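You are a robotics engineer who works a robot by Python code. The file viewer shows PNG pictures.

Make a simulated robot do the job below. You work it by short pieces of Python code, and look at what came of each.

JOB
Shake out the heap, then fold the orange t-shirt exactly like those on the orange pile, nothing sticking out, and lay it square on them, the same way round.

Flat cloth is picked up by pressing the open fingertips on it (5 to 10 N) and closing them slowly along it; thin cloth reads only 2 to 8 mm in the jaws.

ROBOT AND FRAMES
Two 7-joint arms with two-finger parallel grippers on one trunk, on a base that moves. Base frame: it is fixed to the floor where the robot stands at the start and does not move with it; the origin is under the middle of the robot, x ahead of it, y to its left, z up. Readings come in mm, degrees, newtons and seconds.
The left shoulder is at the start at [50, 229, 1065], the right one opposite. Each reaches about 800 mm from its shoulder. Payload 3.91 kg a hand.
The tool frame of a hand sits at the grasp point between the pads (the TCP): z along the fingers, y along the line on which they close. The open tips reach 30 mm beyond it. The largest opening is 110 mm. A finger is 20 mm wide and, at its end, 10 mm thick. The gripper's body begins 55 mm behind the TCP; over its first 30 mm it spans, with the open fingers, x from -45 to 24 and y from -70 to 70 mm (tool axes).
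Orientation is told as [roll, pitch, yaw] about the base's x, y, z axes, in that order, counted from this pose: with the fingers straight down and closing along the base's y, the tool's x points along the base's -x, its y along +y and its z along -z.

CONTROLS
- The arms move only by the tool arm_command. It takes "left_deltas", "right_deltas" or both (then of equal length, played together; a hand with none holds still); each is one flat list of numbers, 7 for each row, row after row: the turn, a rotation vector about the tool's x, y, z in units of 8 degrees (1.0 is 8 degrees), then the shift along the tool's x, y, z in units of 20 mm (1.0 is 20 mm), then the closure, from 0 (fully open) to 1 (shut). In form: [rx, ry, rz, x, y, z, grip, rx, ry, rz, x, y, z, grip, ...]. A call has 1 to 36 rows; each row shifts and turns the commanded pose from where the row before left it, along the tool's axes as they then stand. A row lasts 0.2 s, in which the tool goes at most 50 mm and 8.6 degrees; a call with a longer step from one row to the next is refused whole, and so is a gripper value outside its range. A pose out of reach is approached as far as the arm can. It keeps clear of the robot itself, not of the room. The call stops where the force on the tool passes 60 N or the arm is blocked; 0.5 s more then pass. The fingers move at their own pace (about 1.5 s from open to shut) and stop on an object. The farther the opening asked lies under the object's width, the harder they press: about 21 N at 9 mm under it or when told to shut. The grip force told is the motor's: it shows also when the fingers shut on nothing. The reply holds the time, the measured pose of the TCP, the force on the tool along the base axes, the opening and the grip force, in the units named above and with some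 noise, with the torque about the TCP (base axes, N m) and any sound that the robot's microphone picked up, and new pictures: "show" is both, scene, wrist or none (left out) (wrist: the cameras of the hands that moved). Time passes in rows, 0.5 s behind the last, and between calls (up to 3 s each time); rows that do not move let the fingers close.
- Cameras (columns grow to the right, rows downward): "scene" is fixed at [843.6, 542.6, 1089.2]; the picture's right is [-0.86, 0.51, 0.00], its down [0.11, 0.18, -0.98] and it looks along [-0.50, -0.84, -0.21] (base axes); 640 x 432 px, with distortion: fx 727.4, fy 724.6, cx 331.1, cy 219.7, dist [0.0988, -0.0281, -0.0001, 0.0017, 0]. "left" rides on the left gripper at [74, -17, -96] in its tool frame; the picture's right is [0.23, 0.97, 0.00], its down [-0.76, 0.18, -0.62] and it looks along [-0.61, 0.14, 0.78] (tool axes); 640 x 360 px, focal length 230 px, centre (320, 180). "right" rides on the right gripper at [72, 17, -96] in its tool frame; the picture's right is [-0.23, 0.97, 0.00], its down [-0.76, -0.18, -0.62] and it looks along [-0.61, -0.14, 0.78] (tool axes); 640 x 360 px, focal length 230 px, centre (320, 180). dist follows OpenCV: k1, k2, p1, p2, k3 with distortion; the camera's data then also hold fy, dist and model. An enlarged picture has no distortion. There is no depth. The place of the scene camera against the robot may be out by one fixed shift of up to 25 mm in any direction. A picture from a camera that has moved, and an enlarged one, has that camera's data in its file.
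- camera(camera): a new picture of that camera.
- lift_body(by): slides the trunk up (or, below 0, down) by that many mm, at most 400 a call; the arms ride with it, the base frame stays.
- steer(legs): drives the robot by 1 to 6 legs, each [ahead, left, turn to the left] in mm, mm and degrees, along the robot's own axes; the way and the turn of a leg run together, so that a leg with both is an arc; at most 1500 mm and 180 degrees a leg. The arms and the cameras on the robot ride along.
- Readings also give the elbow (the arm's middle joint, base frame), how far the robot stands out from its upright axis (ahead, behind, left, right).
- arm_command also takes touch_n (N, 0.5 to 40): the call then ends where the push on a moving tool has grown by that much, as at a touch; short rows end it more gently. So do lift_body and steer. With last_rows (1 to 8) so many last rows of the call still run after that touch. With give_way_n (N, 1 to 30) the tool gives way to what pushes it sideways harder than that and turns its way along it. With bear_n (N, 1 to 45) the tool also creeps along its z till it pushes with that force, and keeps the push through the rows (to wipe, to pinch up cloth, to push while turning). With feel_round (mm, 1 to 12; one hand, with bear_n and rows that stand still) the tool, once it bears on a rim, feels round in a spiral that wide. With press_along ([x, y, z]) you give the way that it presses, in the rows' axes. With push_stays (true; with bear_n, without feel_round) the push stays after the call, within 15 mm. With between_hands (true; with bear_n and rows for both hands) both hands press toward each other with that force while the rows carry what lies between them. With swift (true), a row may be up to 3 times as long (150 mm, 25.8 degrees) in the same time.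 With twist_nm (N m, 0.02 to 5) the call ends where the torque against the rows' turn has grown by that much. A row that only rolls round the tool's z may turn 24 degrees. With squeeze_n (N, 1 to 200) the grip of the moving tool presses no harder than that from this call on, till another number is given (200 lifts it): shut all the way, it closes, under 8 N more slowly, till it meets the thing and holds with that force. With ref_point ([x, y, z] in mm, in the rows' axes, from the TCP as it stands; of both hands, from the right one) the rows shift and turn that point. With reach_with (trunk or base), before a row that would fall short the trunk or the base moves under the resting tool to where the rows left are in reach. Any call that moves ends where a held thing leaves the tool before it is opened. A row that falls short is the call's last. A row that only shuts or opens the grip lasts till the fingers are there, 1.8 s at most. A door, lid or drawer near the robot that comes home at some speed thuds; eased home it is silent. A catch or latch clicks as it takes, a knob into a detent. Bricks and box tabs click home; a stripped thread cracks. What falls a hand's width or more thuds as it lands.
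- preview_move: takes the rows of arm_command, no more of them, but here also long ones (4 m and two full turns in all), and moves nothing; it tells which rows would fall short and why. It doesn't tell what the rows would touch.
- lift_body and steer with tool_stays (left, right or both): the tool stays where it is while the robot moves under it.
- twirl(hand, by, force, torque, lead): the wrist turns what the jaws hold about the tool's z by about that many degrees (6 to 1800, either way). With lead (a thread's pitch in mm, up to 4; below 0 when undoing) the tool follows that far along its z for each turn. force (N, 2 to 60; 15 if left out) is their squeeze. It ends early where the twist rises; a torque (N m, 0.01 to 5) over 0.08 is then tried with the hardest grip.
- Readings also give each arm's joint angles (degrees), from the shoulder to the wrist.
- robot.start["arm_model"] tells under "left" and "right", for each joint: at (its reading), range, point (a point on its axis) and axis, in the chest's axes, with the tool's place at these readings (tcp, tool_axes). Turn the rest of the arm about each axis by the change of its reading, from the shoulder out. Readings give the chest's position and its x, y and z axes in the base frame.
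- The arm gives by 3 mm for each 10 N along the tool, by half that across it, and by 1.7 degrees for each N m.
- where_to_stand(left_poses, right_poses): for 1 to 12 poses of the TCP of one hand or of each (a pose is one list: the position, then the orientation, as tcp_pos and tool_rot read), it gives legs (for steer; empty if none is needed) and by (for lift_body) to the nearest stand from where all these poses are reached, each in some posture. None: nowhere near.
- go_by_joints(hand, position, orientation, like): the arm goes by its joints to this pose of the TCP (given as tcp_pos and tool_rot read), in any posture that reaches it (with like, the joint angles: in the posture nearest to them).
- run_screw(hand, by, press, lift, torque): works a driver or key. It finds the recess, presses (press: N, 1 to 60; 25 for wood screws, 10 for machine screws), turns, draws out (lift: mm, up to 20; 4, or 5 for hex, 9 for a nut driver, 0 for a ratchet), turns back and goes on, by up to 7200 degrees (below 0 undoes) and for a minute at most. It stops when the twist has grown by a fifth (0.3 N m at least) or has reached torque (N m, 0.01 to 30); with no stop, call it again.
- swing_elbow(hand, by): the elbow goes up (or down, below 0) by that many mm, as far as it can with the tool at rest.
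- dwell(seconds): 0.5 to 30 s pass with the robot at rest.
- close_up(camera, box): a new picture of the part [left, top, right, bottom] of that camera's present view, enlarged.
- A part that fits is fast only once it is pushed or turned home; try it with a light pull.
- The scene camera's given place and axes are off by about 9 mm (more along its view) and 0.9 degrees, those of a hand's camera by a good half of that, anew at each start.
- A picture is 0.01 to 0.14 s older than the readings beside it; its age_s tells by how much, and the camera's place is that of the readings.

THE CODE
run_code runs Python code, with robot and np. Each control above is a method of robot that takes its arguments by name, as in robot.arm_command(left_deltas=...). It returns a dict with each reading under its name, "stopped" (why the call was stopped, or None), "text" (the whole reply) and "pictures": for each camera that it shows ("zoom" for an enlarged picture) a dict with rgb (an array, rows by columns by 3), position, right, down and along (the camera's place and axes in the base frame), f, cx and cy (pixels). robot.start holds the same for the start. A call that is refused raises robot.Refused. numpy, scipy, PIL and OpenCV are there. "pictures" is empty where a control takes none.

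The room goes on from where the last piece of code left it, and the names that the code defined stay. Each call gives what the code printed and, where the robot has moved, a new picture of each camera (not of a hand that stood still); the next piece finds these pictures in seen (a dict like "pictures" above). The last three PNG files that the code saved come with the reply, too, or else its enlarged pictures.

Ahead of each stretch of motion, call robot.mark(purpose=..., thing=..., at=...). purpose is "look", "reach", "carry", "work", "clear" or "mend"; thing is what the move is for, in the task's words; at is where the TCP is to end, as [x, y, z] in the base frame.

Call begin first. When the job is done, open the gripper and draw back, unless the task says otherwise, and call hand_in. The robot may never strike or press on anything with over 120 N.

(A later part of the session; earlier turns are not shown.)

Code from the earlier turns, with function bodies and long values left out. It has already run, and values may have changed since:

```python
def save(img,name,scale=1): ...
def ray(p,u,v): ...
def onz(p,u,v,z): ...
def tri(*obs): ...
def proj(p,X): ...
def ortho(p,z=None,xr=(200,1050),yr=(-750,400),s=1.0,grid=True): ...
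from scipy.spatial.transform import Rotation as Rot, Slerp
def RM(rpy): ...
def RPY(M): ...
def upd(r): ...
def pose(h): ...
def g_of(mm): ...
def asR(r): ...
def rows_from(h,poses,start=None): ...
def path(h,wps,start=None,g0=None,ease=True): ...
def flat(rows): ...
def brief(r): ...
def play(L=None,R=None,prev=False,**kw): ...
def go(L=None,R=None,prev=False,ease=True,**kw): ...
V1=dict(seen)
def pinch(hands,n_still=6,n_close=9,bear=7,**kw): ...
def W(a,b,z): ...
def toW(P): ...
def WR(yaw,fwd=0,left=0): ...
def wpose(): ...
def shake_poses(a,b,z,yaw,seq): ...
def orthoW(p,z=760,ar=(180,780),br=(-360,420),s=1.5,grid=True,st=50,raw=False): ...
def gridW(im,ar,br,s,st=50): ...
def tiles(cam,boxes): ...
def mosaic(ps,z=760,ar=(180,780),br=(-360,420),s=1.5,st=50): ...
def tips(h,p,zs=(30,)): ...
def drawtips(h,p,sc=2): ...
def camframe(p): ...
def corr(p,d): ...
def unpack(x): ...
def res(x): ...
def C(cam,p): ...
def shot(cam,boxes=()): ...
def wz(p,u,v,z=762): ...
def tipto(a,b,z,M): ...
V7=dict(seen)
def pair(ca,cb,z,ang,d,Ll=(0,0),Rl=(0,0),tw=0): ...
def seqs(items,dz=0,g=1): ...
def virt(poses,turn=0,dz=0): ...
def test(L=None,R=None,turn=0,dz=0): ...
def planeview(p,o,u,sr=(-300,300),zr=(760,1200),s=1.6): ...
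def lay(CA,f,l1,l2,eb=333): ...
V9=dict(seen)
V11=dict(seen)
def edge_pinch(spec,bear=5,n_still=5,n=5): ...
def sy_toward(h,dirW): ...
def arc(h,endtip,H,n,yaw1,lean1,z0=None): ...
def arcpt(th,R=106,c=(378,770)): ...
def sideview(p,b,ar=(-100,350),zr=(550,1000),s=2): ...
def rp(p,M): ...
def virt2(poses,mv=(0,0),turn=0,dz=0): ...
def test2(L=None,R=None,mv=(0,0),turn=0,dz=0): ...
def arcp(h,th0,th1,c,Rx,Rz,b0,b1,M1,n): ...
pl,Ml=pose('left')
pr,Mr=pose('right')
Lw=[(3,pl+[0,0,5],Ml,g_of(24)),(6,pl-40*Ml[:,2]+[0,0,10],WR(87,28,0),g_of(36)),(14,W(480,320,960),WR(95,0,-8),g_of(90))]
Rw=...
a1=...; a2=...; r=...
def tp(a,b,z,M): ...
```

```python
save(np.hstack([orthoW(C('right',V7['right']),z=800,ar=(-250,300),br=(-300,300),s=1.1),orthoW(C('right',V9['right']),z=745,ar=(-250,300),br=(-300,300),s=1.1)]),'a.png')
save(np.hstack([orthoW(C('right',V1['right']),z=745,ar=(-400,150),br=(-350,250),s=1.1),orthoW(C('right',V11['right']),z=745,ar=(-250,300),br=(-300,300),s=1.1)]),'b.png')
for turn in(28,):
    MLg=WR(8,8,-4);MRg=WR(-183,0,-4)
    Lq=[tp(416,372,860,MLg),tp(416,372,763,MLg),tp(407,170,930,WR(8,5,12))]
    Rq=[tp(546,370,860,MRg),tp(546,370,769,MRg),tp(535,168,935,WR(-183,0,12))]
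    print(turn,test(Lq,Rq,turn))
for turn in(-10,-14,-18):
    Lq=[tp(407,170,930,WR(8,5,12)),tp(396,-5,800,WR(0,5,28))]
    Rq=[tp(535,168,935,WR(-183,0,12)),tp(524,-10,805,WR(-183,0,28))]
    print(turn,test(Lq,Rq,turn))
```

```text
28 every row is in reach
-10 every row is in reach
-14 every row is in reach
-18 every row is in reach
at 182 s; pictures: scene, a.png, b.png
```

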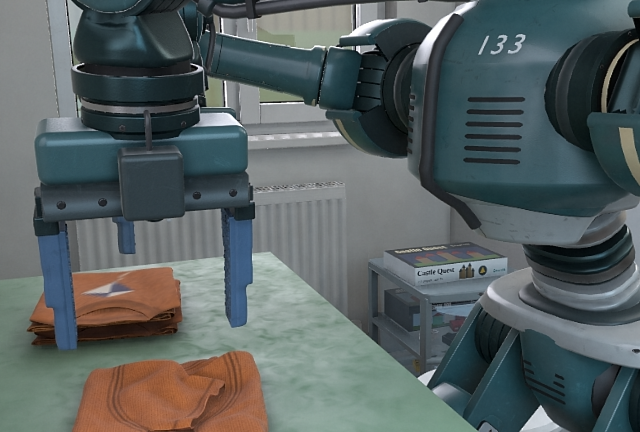

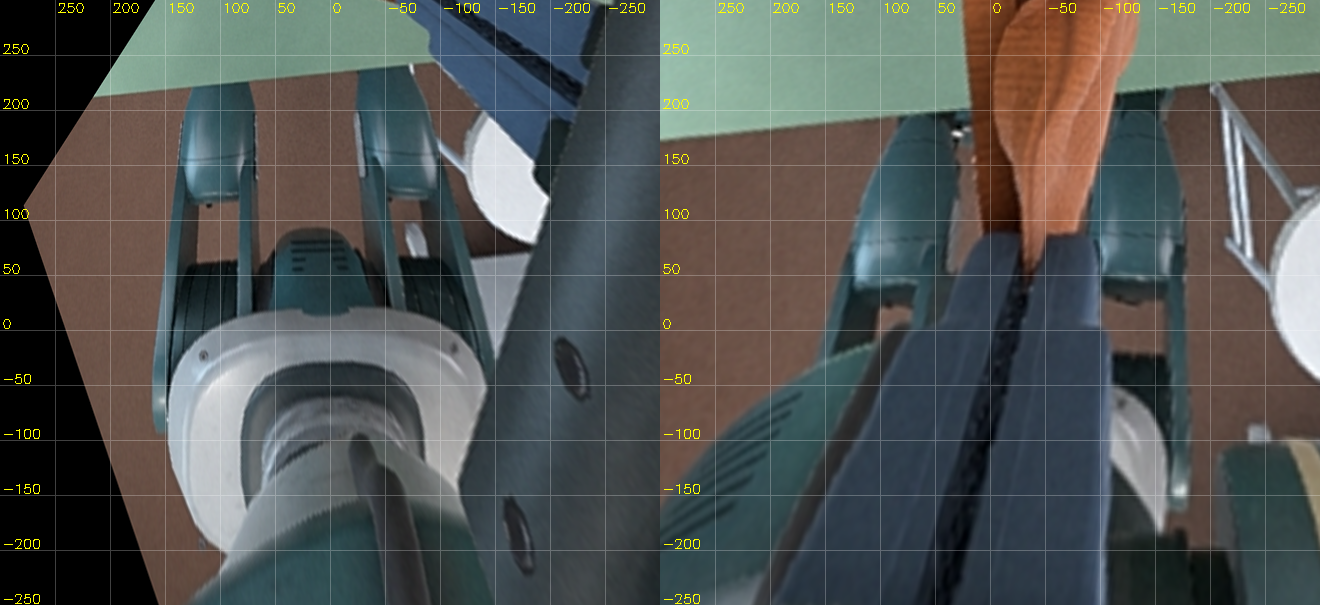

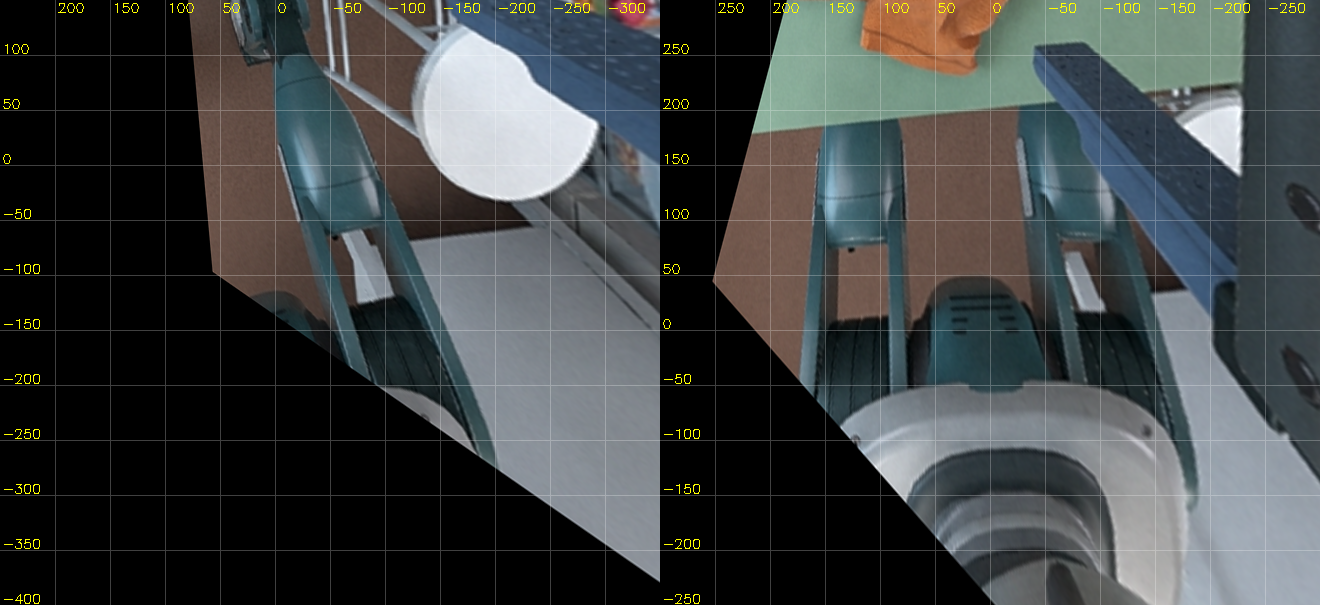

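```python
robot.mark(purpose='reach',thing='orange t-shirt: both corners of the hem',at=W(416,372,790).tolist())
r=upd(robot.steer(legs=[[0,0,28]],tool_stays='both')); brief(r); wpose(); print(r['robot x, y, heading'])
MLg=WR(8,8,-4);MRg=WR(-183,0,-4)
Lw=[(7,W(425,365,900),WR(50,5,-5),g_of(60)),(14,tipto(416,372,830,MLg),MLg,g_of(40)),(18,tipto(416,372,787,MLg),MLg,g_of(40))]
Rw=[(7,W(555,210,930),WR(-129,0,5),g_of(60)),(14,tipto(548,366,840,MRg),MRg,g_of(40)),(18,tipto(546,370,794,MRg),MRg,g_of(40))]
if not r['stopped']: r=go(L=Lw,R=Rw,prev=True)
```

```text
t=187.1 stopped=stopped in leg 1: the robot was blocked (the scanner: something stands in the base's way); the commanded pose is now the measured one
 left [712.3, 114.2, 959.6] [0.9, 8.0, 78.8] F[0.2, 0.5, 0.3] open 90.3 gf 0.1 q[107, 10, -104, 64, -63, 86, -67]
 right [613.5, -116.9, 960.1] [2.7, 9.8, -90.8] F[0.0, 0.0, -0.2] open 89.8 gf 0.0 q[106, 57, -91, 126, -78, 85, -2]
stops so far: 2 |stopped in leg 1: the robot was blocked (the scanner: something stands in the base's way); the commanded pose is now the measured one
left [481.5 317.2 959.6] z-axis [-0.   -0.14 -0.99] yaw 94.8
right [450.2  67.8 960.1] z-axis [ 0.    0.18 -0.98] yaw -74.8
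[210.2, -57.6, 17.6]
at 187 s; pictures: scene, left
```

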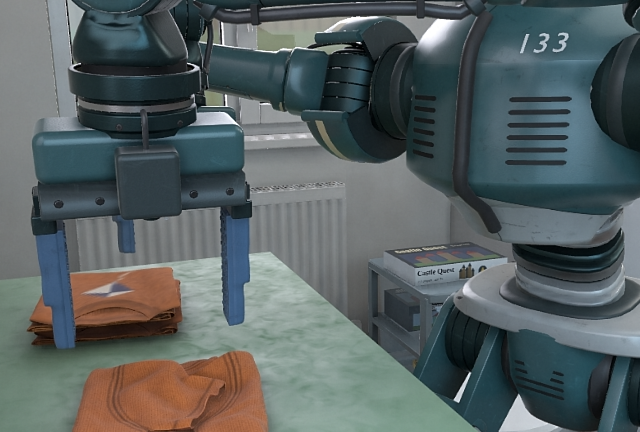

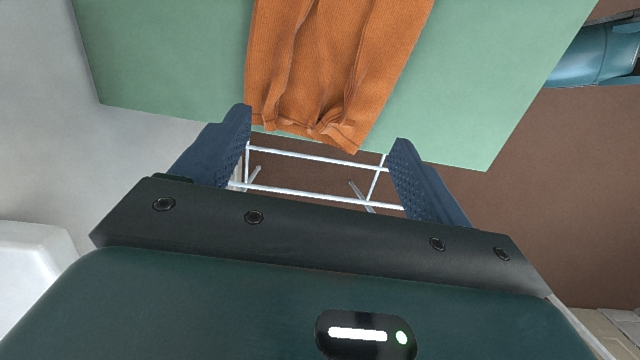

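```python
for rf,rl,lf in((8,-2,16),(12,-3,20),(15,-3,22),(18,-4,25)):
    MLg=WR(8,lf,-4);MRg=WR(-183,rf,rl)
    Lw=[(7,W(420,365,900),WR(50,10,-5),g_of(60)),(14,tipto(416,372,830,MLg),MLg,g_of(40)),(18,tipto(416,372,787,MLg),MLg,g_of(40)),(20,tipto(416,355,762,MLg),MLg,1)]
    Rw=[(7,W(550,210,930),WR(-129,5,5),g_of(60)),(14,tipto(546,366,840,MRg),MRg,g_of(40)),(18,tipto(545,370,794,MRg),MRg,g_of(40)),(20,tipto(545,370,768,MRg),MRg,1)]
    print((rf,rl,lf),test(path('left',Lw),path('right',Rw)))
```

```text
(8, -2, 16) every row is in reach
(12, -3, 20) every row is in reach
(15, -3, 22) every row is in reach
(18, -4, 25) every row is in reach
at 187 s; pictures: scene
```

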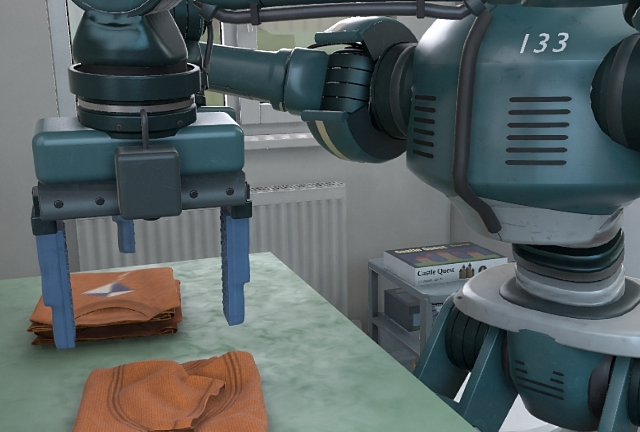

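```python
for ly in(-2,2,6):
    MLg=WR(ly,14,-3);MRg=WR(-182,9,-3)
    Lw=[(7,W(420,365,900),WR(48,10,-5),g_of(60)),(14,tipto(416,371,830,MLg),MLg,g_of(40)),(18,tipto(416,371,787,MLg),MLg,g_of(40))]
    Rw=[(7,W(550,210,930),WR(-129,5,5),g_of(60)),(14,tipto(546,366,840,MRg),MRg,g_of(40)),(18,tipto(545,370,794,MRg),MRg,g_of(40))]
    t_=test(path('left',Lw+[(20,tipto(416,371,762,MLg),MLg,1)]),path('right',Rw+[(20,tipto(545,370,768,MRg),MRg,1)])); print(ly,t_)
    if t_=='every row is in reach': break
if t_=='every row is in reach':
    r=go(L=Lw,R=Rw); wpose()
    a1=shot('left',[(170,20,470,189)]);a2=shot('right',[(170,20,470,189)])
    save(np.vstack([a1[1]['rgb'],a2[1]['rgb']]),'a.png',1.5)
    save(np.hstack([mosaic(a1,z=765,ar=(360,600),br=(280,420),s=4,st=10),mosaic(a2,z=765,ar=(360,600),br=(280,420),s=4,st=10)]),'b.png')
```

```text
-2 right hand would fall short: row 20 (row 20: joint 2 at its end (1 is at the shoulder); short by 10.0 mm and 0.0 degrees; no clear post
2 right hand would fall short: row 20 (row 20: joint 2 at its end (1 is at the shoulder); short by 10.0 mm and 0.0 degrees; no clear post
6 right hand would fall short: row 20 (row 20: joint 2 at its end (1 is at the shoulder); short by 10.0 mm and 0.0 degrees; no clear post
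at 187 s; pictures: scene
```

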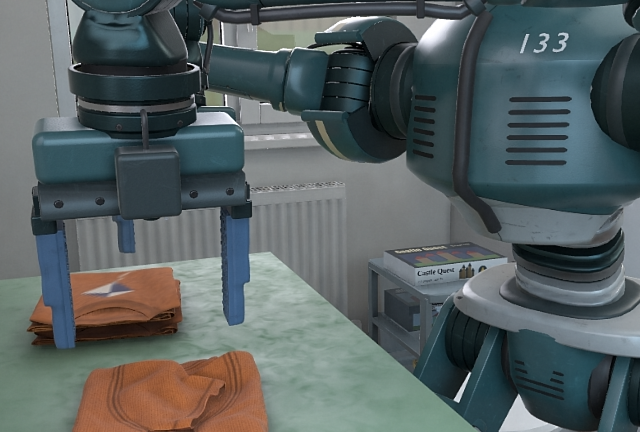

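```python
for ly in(-2,2,6):
    MLg=WR(ly,18,-3);MRg=WR(-182,13,-3)
    Lw=[(7,W(415,365,900),WR(48,12,-5),g_of(60)),(14,tipto(416,371,830,MLg),MLg,g_of(40)),(18,tipto(416,371,787,MLg),MLg,g_of(40))]
    Rw=[(7,W(545,210,930),WR(-129,7,5),g_of(60)),(14,tipto(546,366,840,MRg),MRg,g_of(40)),(18,tipto(545,370,794,MRg),MRg,g_of(40))]
    t_=test(path('left',Lw+[(20,tipto(416,371,762,MLg),MLg,1)]),path('right',Rw+[(20,tipto(545,372,766,MRg),MRg,1)])); print(ly,t_)
    if t_=='every row is in reach': break
if t_=='every row is in reach':
    r=go(L=Lw,R=Rw); wpose()
    a1=shot('left',[(170,20,470,189)]);a2=shot('right',[(170,20,470,189)])
    save(np.vstack([a1[1]['rgb'],a2[1]['rgb']]),'a.png',1.5)
    save(np.hstack([mosaic(a1,z=765,ar=(360,600),br=(280,420),s=4,st=10),mosaic(a2,z=765,ar=(360,600),br=(280,420),s=4,st=10)]),'b.png')
```

```text
-2 every row is in reach
t=191.1 stopped=None
 left [655.7, 188.0, 815.1] [-2.3, -18.3, -17.5] F[0.4, 0.2, 0.5] open 40.1 gf 0.1 q[95, 36, -109, 101, -97, 57, -147]
 right [782.0, 150.1, 823.4] [2.6, 13.0, 162.5] F[0.3, -0.1, -0.4] open 39.8 gf 0.0 q[87, -17, -104, 24, -92, 82, 78]
left joints allow a turn about the tool's z of: [20.0, -160.0] |right joints allow a turn about the tool's z of: [90.0, -250.0] |stops so far: 2
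left [406.8 372.6 815.1] z-axis [ 0.31 -0.05 -0.95] yaw -1.5
right [538.6 370.9 823.4] z-axis [ 0.22 -0.05 -0.97] yaw 178.5
at 191 s; pictures: scene, right, left, a.png, b.png
```

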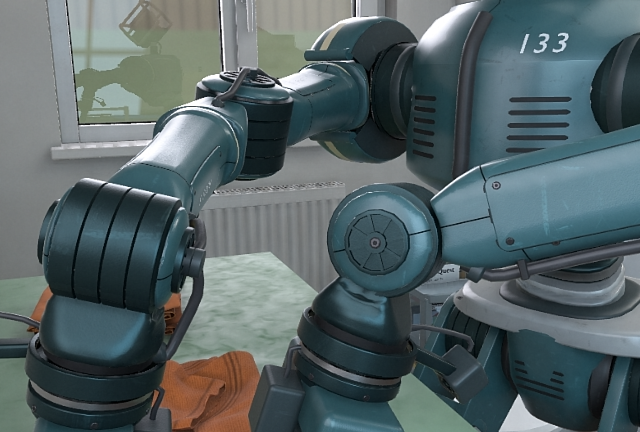

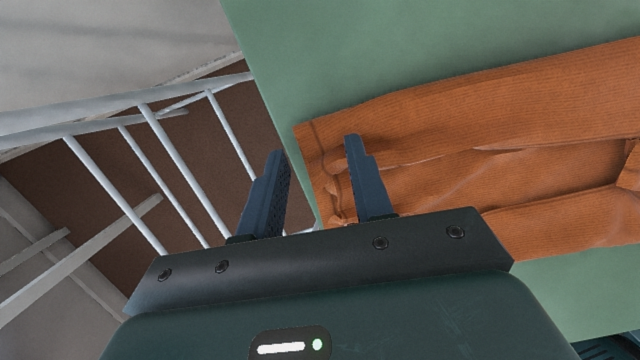

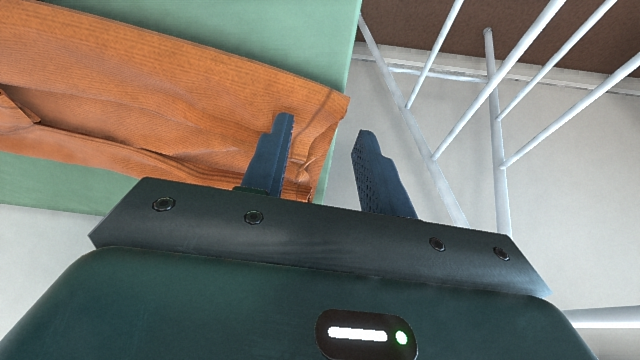

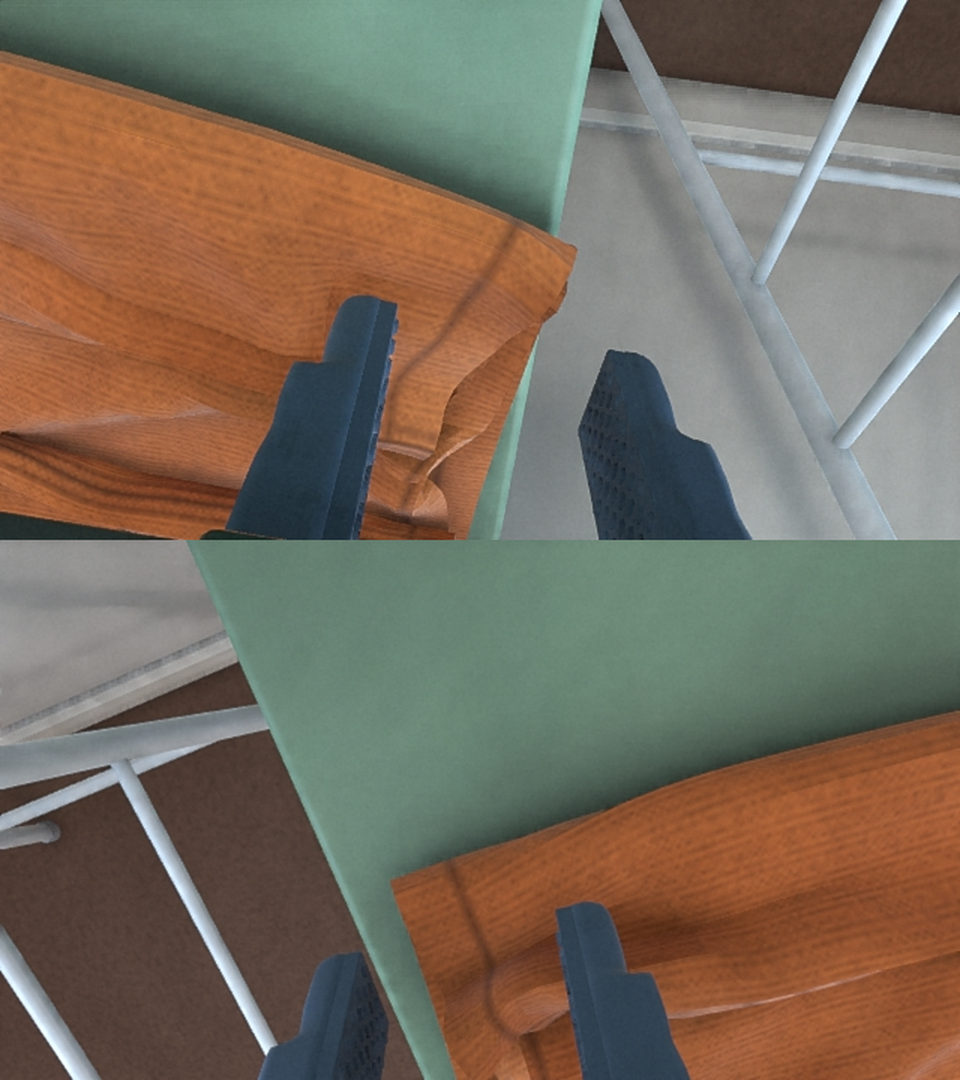

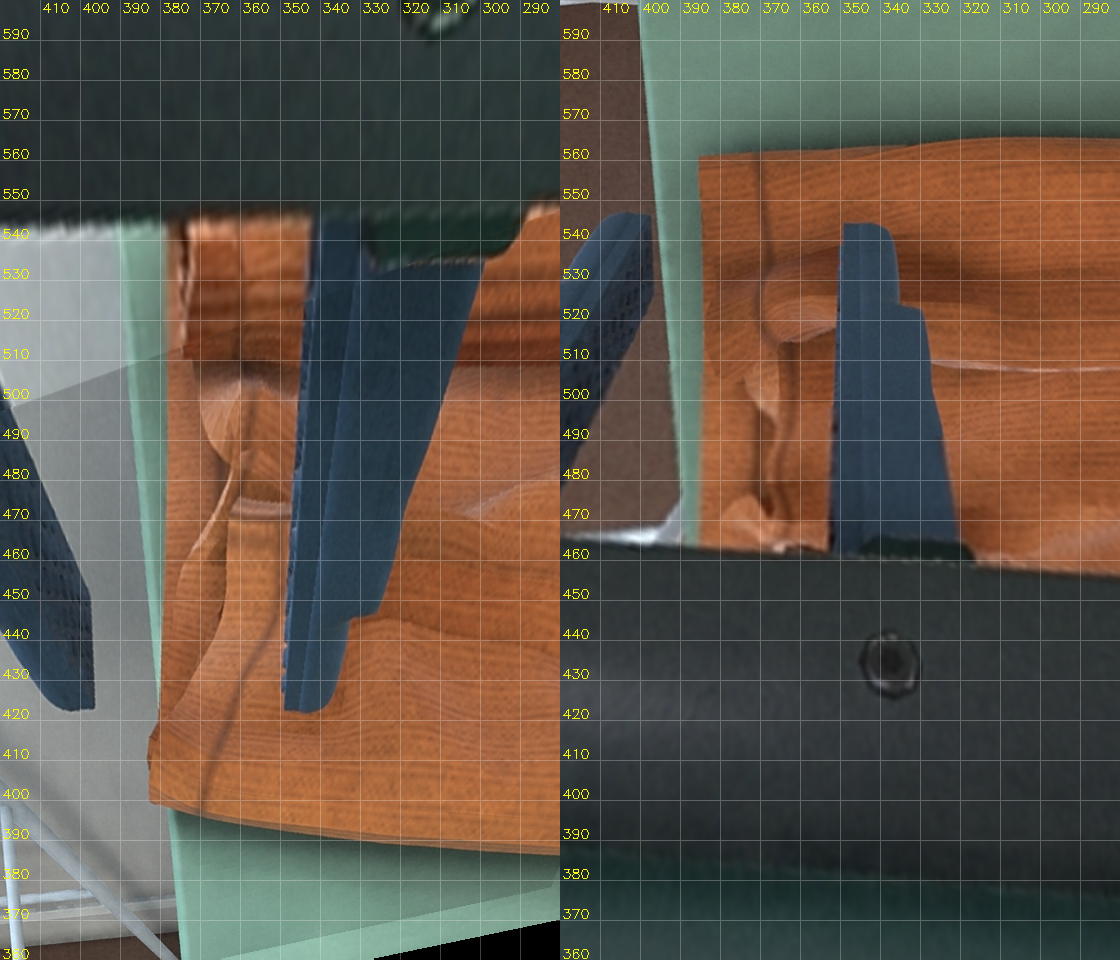

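```python
r=go(L=[(4,tipto(417,370,768,MLg),MLg,None)],R=[(4,tipto(545,372,774,MRg),MRg,None)])
r=edge_pinch({'left':(40,sy_toward('left',(0,-1)),0),'right':(40,sy_toward('right',(0,-1)),0)},bear=4,n_still=5)
a1=shot('left',[(170,20,470,189)]);a2=shot('right',[(170,20,470,189)])
save(np.vstack([a1[1]['rgb'],a2[1]['rgb']]),'a.png',1.5)
```

```text
t=192.4 stopped=None
 left [655.9, 186.5, 796.6] [-2.8, -18.1, -17.4] F[0.3, 0.1, 0.8] open 40.1 gf 0.0 q[95, 35, -111, 100, -97, 54, -147]
 right [782.0, 152.7, 803.0] [2.6, 13.0, 162.0] F[-0.3, -0.1, -0.1] open 39.8 gf 0.1 q[85, -20, -105, 17, -93, 80, 75]
left joints allow a turn about the tool's z of: [20.0, -160.0] |right joints allow a turn about the tool's z of: [100.0, -240.0] |stops so far: 2
t=195.2 stopped=None
 left [653.4, 168.9, 790.0] [-2.5, -18.1, -17.9] F[0.2, 1.4, 4.4] open 4.8 gf 5.6 q[94, 32, -111, 100, -99, 54, -144]
 right [778.0, 136.4, 797.7] [2.5, 13.4, 162.1] F[0.4, 1.2, 3.7] open 6.5 gf 6.6 q[86, -12, -105, 34, -94, 80, 84]
left joints allow a turn about the tool's z of: [30.0, -150.0] |right joints allow a turn about the tool's z of: [90.0, -250.0] |stops so far: 2
left [409.8 353.6 790. ] z-axis [ 0.31 -0.05 -0.95] yaw -1.9
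right [538.6 356.7 797.7] z-axis [ 0.23 -0.05 -0.97] yaw 178.1
at 196 s; pictures: scene, right, left, a.png
```

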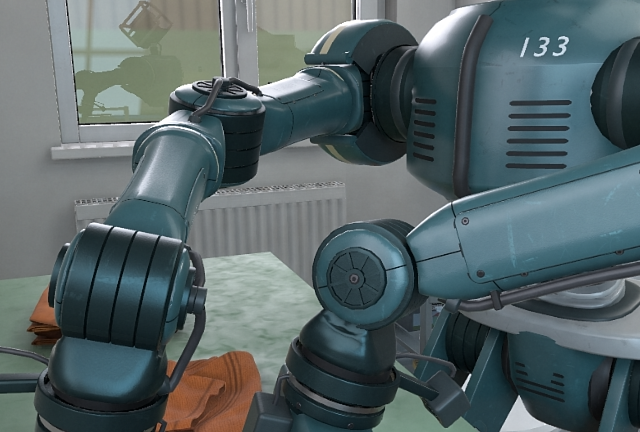

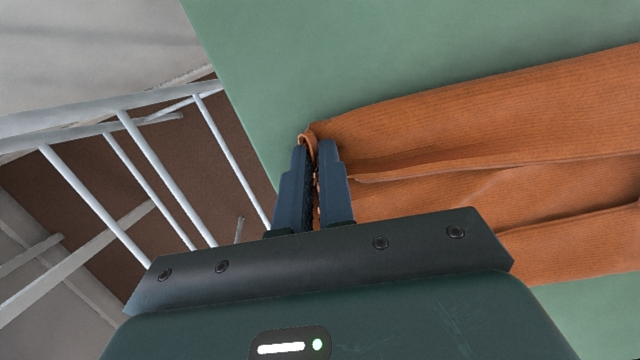

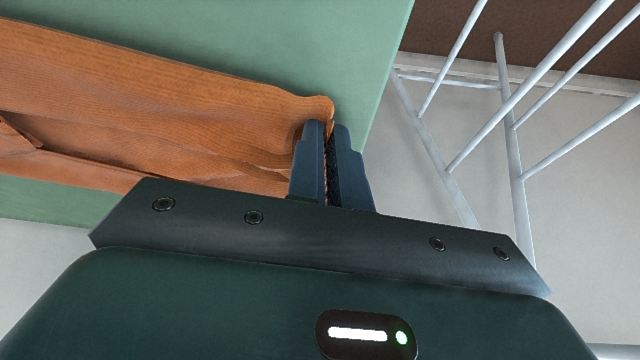

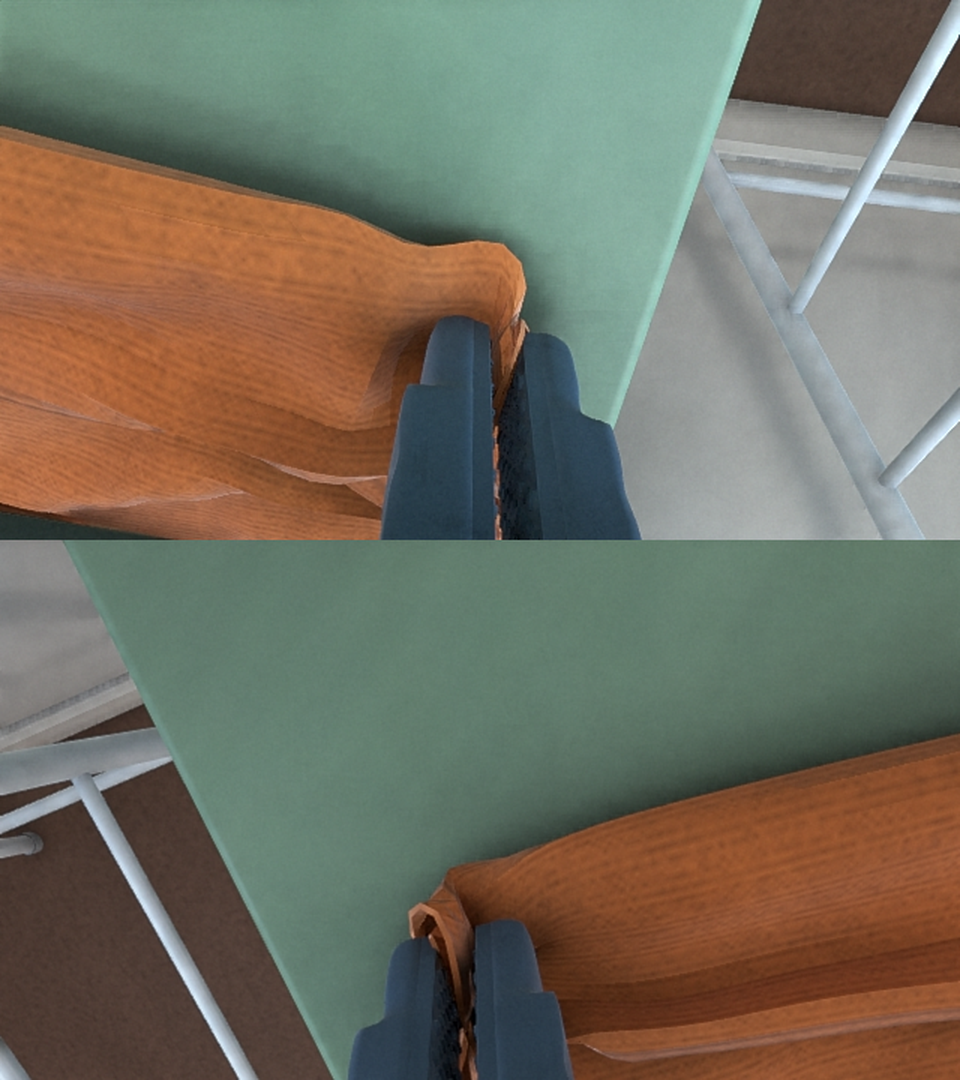

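```python
def harc(h,th0,th1,a0,a1,cb,cz,Rb,Rz,M1,n,easeit=0.5):
    p,M=pose(h); sl=Slerp([0,1],Rot.from_matrix(np.array([M,M1]))); t0=toW(p+30*M[:,2]); out=[]
    f=lambda th,s: np.array([a0+(a1-a0)*s,cb+Rb*np.cos(np.radians(th)),cz+Rz*np.sin(np.radians(th))])
    e0=t0-f(th0,0)
    for k in range(1,n+1):
        s=k/n; s=s*s*(3-2*s)*easeit+s*(1-easeit); t=f(th0+(th1-th0)*s,s)+e0*max(0,1-k/4.); N=sl(s).as_matrix()
        out.append((W(*t)-30*N[:,2],N,1.))
    return out
Lp=harc('left',0,90,419,408,172,762,180,165,WR(-2,12,12),13)
Rp=harc('right',0,90,545.5,534.5,175,769,180,165,WR(-183,4,12),13)
r=play(Lp,Rp,prev=True)
if 'every row is in reach' in r:
    robot.mark(purpose='work',thing='orange t-shirt: fold the hem up to the collar',at=W(397,-7,815).tolist())
    r=play(Lp,Rp); wpose()
```

```text
left_deltas 13 max step 26.6 1.6
right_deltas 13 max step 26.6 1.7
every row is in reach
t=199.0 stopped=None
 left [595.0, -10.0, 955.2] [12.2, -11.4, -19.1] F[0.6, 0.5, 0.1] open 4.6 gf 5.3 q[115, 1, -99, 100, -83, 83, -118]
 right [721.4, -43.4, 961.4] [-12.3, 3.0, 160.5] F[-0.1, -0.1, -0.3] open 4.2 gf 20.8 q[103, 40, -92, 100, -84, 83, 96]
left joints allow a turn about the tool's z of: [50.0, -310.0] |right joints allow a turn about the tool's z of: [70.0, -260.0] |stops so far: 2
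left [403.  165.5 955.2] z-axis [ 0.2   0.2  -0.96] yaw -3.1
right [533.7 168.2 961.4] z-axis [ 0.06  0.21 -0.98] yaw 176.5
at 199 s; pictures: scene, right, left
```

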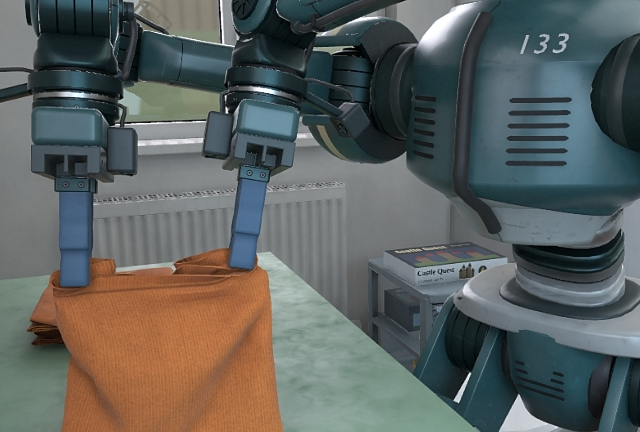

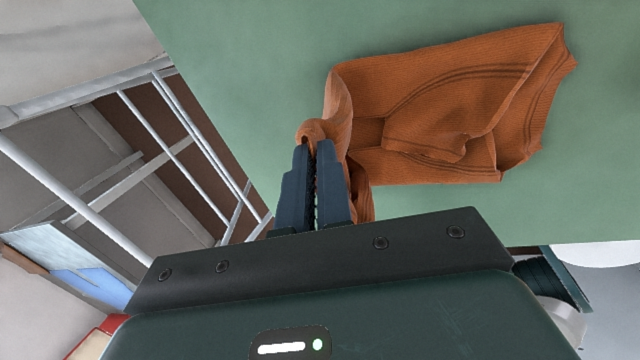

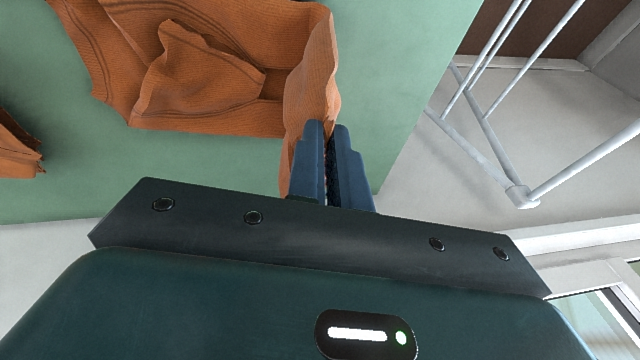

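```python
r=upd(robot.steer(legs=[[0,0,-28]],tool_stays='both')); brief(r); wpose(); print(r['robot x, y, heading'])
a1=shot('left',[(30,0,330,169)]);a2=shot('right',[(310,0,610,200)])
save(np.hstack([mosaic(a1,z=764,ar=(340,620),br=(-70,150),s=2.8,st=10),mosaic(a2,z=764,ar=(340,620),br=(-70,150),s=2.8,st=10)]),'a.png')
save(np.vstack([a1[1]['rgb'],a2[1]['rgb'][:,:640]]) if a2[1]['rgb'].shape[1]==640 else a1[1]['rgb'],'b.png',1.4)
```

```text
t=204.1 stopped=None
 left [595.4, -8.7, 954.4] [12.3, -11.4, -19.2] F[0.4, 0.0, -0.1] open 4.6 gf 5.6 q[120, 32, -106, 124, -82, 87, -100]
 right [721.3, -43.2, 961.0] [-12.3, 3.3, 160.6] F[0.3, -0.3, -0.3] open 4.2 gf 20.8 q[100, -2, -89, 66, -81, 82, 77]
stops so far: 2
left [403.  166.9 954.4] z-axis [ 0.2   0.2  -0.96] yaw -3.2
right [533.6 168.4 961. ] z-axis [ 0.07  0.21 -0.98] yaw 176.6
[213.5, -52.2, -10.5]
at 204 s; pictures: scene, a.png, b.png
```

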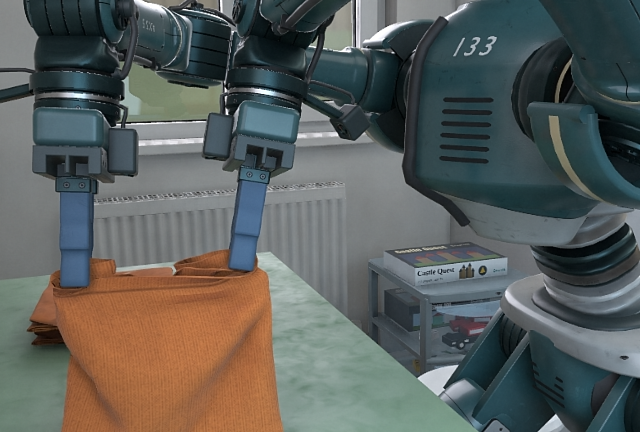

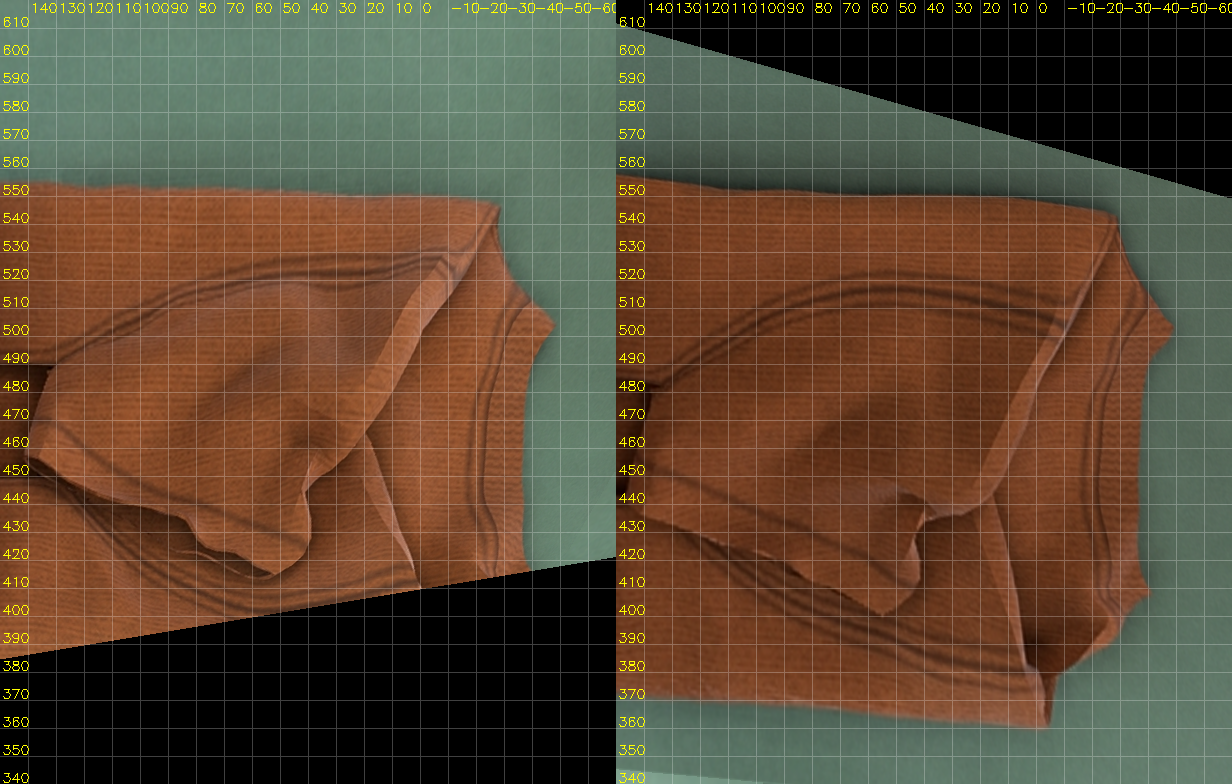

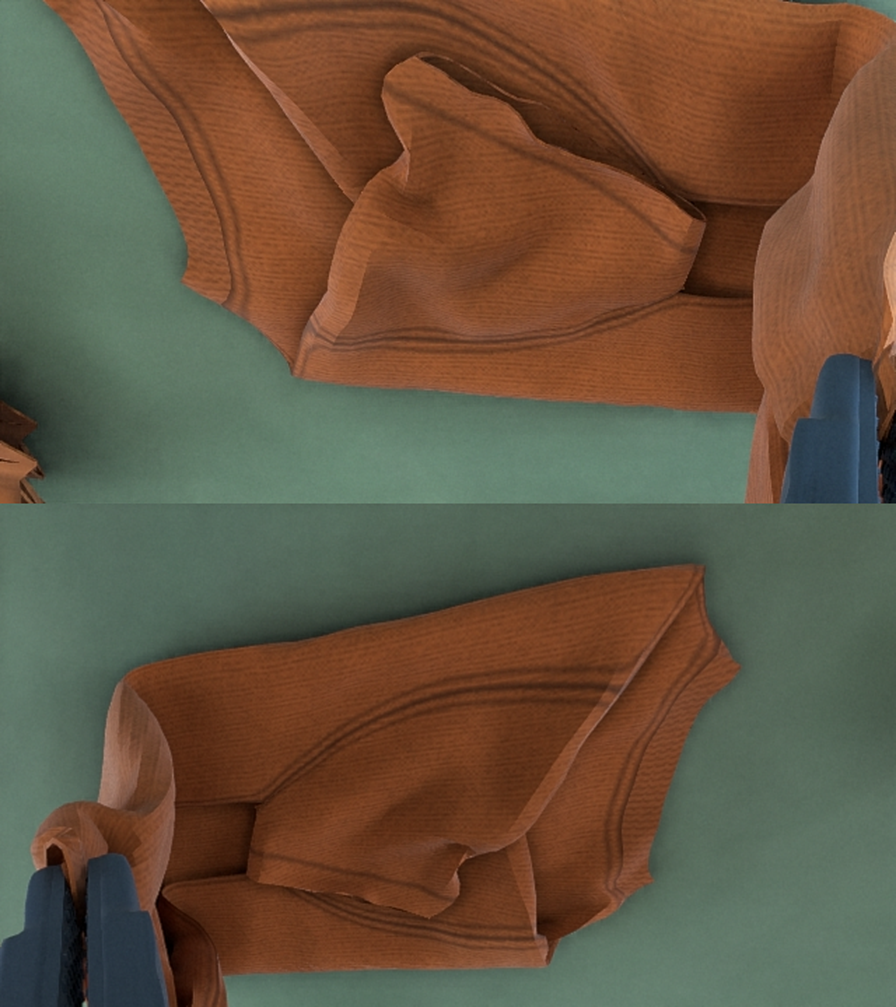

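```python
Lp=harc('left',90,168,408,400,172,762,163,165,WR(-4,8,32),13)
Rp=harc('right',90,168,535,526,173,770,169,165,WR(-184,0,32),13)
print([toW(x[0]+30*x[1][:,2]).round() for x in (Lp[0],Lp[-1],Rp[0],Rp[-1])])
r=play(Lp,Rp,prev=True)
if 'every row is in reach' in r:
    r=play(Lp,Rp); wpose()
    a1=shot('left',[(200,0,560,203)]);a2=shot('right',[(80,0,440,203)]); s1=shot('scene',[(40,300,300,432)])
    save(np.hstack([mosaic(a1,z=775,ar=(340,620),br=(-70,230),s=2.2,st=10),mosaic(a2,z=775,ar=(340,620),br=(-70,230),s=2.2,st=10)]),'a.png')
    save(s1[1]['rgb'],'b.png',1.6)
```

```text
[array([408., 162., 926.]), array([400.,  13., 796.]), array([535., 163., 932.]), array([526.,   8., 804.])]
left_deltas 13 max step 22.4 2.0
right_deltas 13 max step 22.8 2.0
every row is in reach
t=207.0 stopped=None
 left [541.8, -170.9, 821.3] [32.7, -5.5, -21.6] F[0.5, -0.1, -0.4] open 4.6 gf 5.9 q[103, -18, -116, 88, -80, 94, -89]
 right [664.9, -210.5, 829.2] [-31.7, -2.1, 160.4] F[-0.1, 0.0, -0.3] open 4.2 gf 21.7 q[79, 40, -88, 99, -84, 58, 64]
left joints allow a turn about the tool's z of: [80.0, -260.0] |right joints allow a turn about the tool's z of: [110.0, -230.0] |stops so far: 2
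left [396.2  -3.8 821.3] z-axis [ 0.13  0.53 -0.84] yaw -5.6
right [525.5  -8.  829.2] z-axis [ 0.    0.53 -0.85] yaw 176.4
at 207 s; pictures: scene, right, left, a.png, b.png
```

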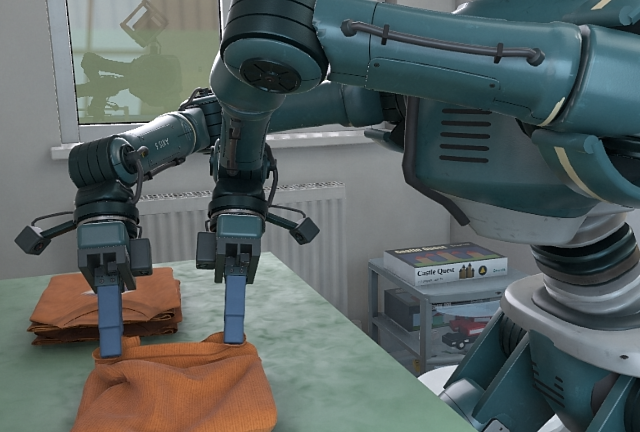

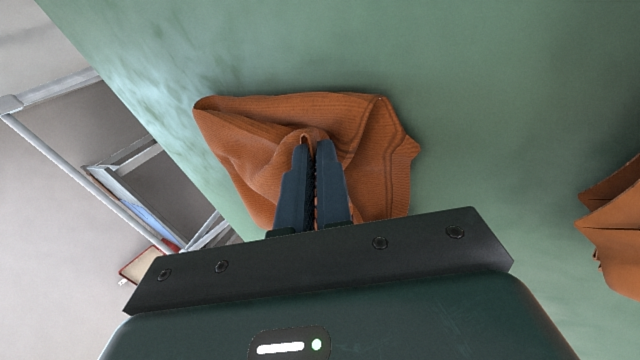

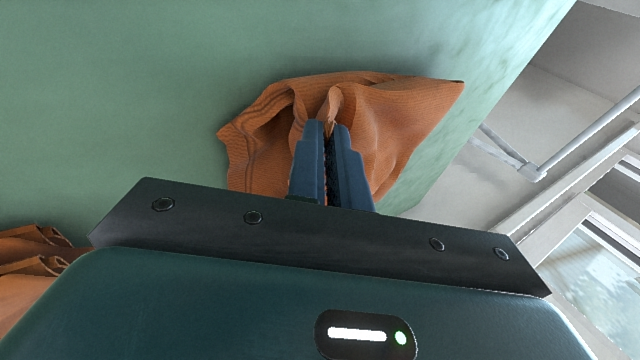

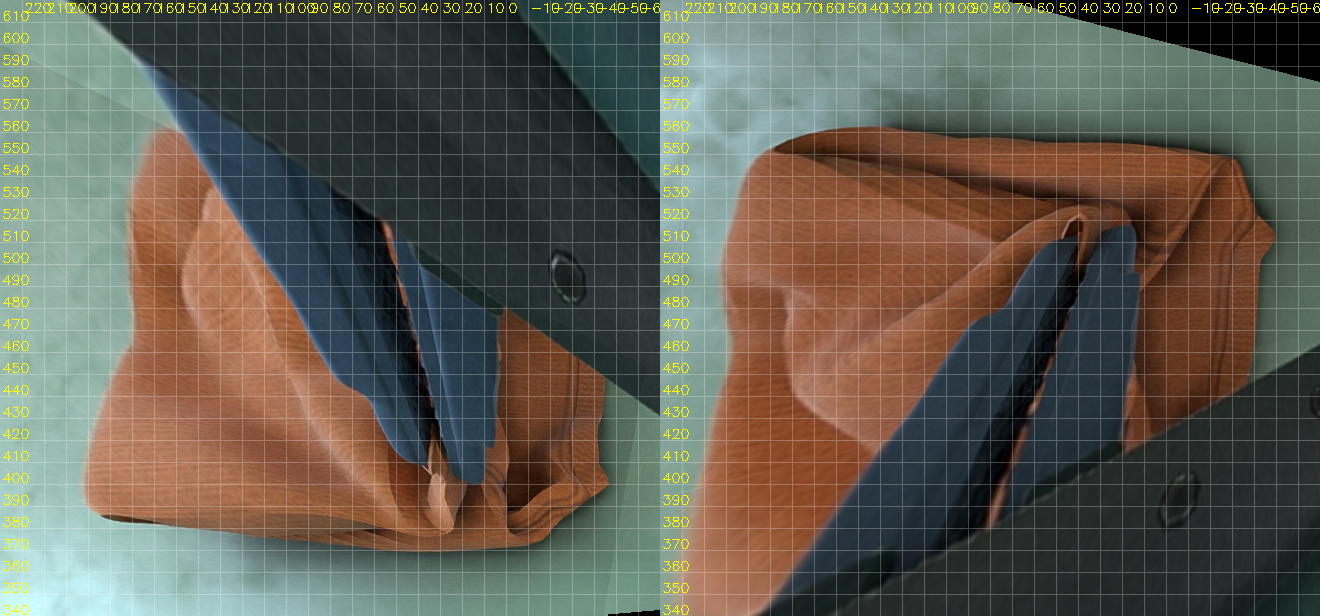

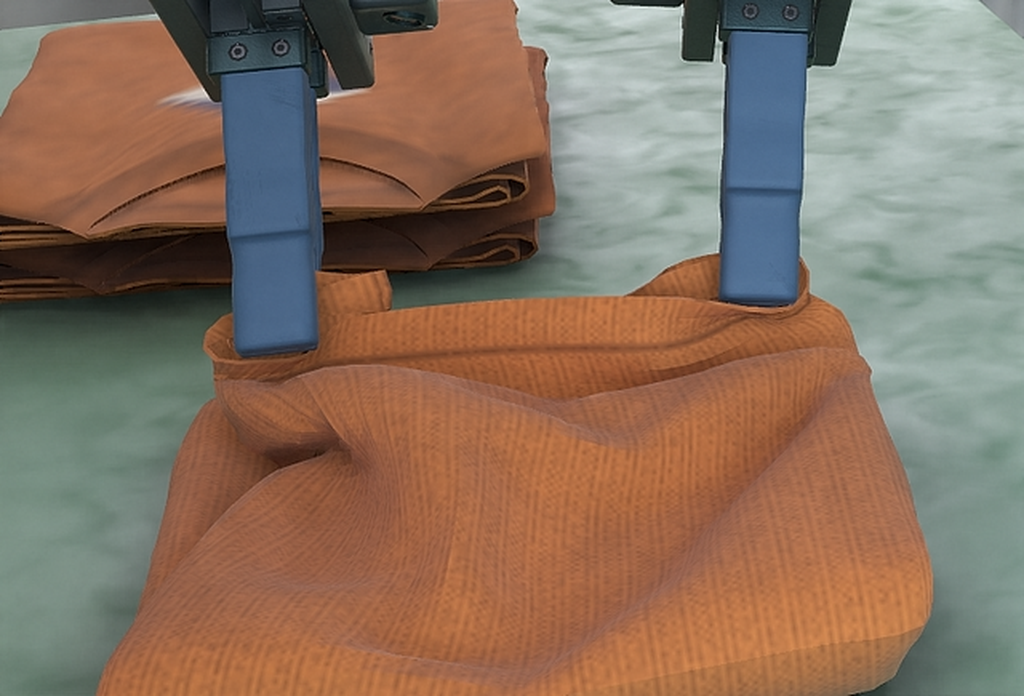

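```python
ML=WR(-4,6,38);MR=WR(-184,0,38)
Lw=[(4,tipto(397,7,793,ML),ML,1)];Rw=[(4,tipto(534,2,801,MR),MR,1)]
r=go(L=Lw,R=Rw,prev=True)
if 'every row is in reach' not in r:
    ML=WR(-4,6,32);Lw=[(4,tipto(397,7,793,ML),ML,1)]; r=go(L=Lw,R=Rw,prev=True)
if 'every row is in reach' in r:
    r=go(L=Lw,R=Rw); wpose()
    s1=shot('scene',[(40,300,300,432)]); save(s1[1]['rgb'],'b.png',1.6)
```

```text
left_deltas 4 max step 3.2 1.6
right_deltas 4 max step 4.4 1.6
every row is in reach
t=208.3 stopped=None
 left [537.3, -177.1, 816.5] [38.4, -3.1, -21.0] F[1.2, -0.5, -0.3] open 4.6 gf 5.1 q[101, -23, -118, 81, -78, 98, -92]
 right [670.9, -221.2, 825.6] [-38.2, -2.7, 160.9] F[-0.7, 0.4, -0.3] open 4.2 gf 20.9 q[74, 43, -85, 97, -79, 54, 56]
left joints allow a turn about the tool's z of: [80.0, -260.0] |right joints allow a turn about the tool's z of: [120.0, -220.0] |stops so far: 2
left [393.6 -11.  816.5] z-axis [ 0.1   0.62 -0.78] yaw -5.0
right [534.2 -16.6 825.6] z-axis [-0.    0.62 -0.78] yaw 176.9
at 209 s; pictures: scene, right, left, b.png
```

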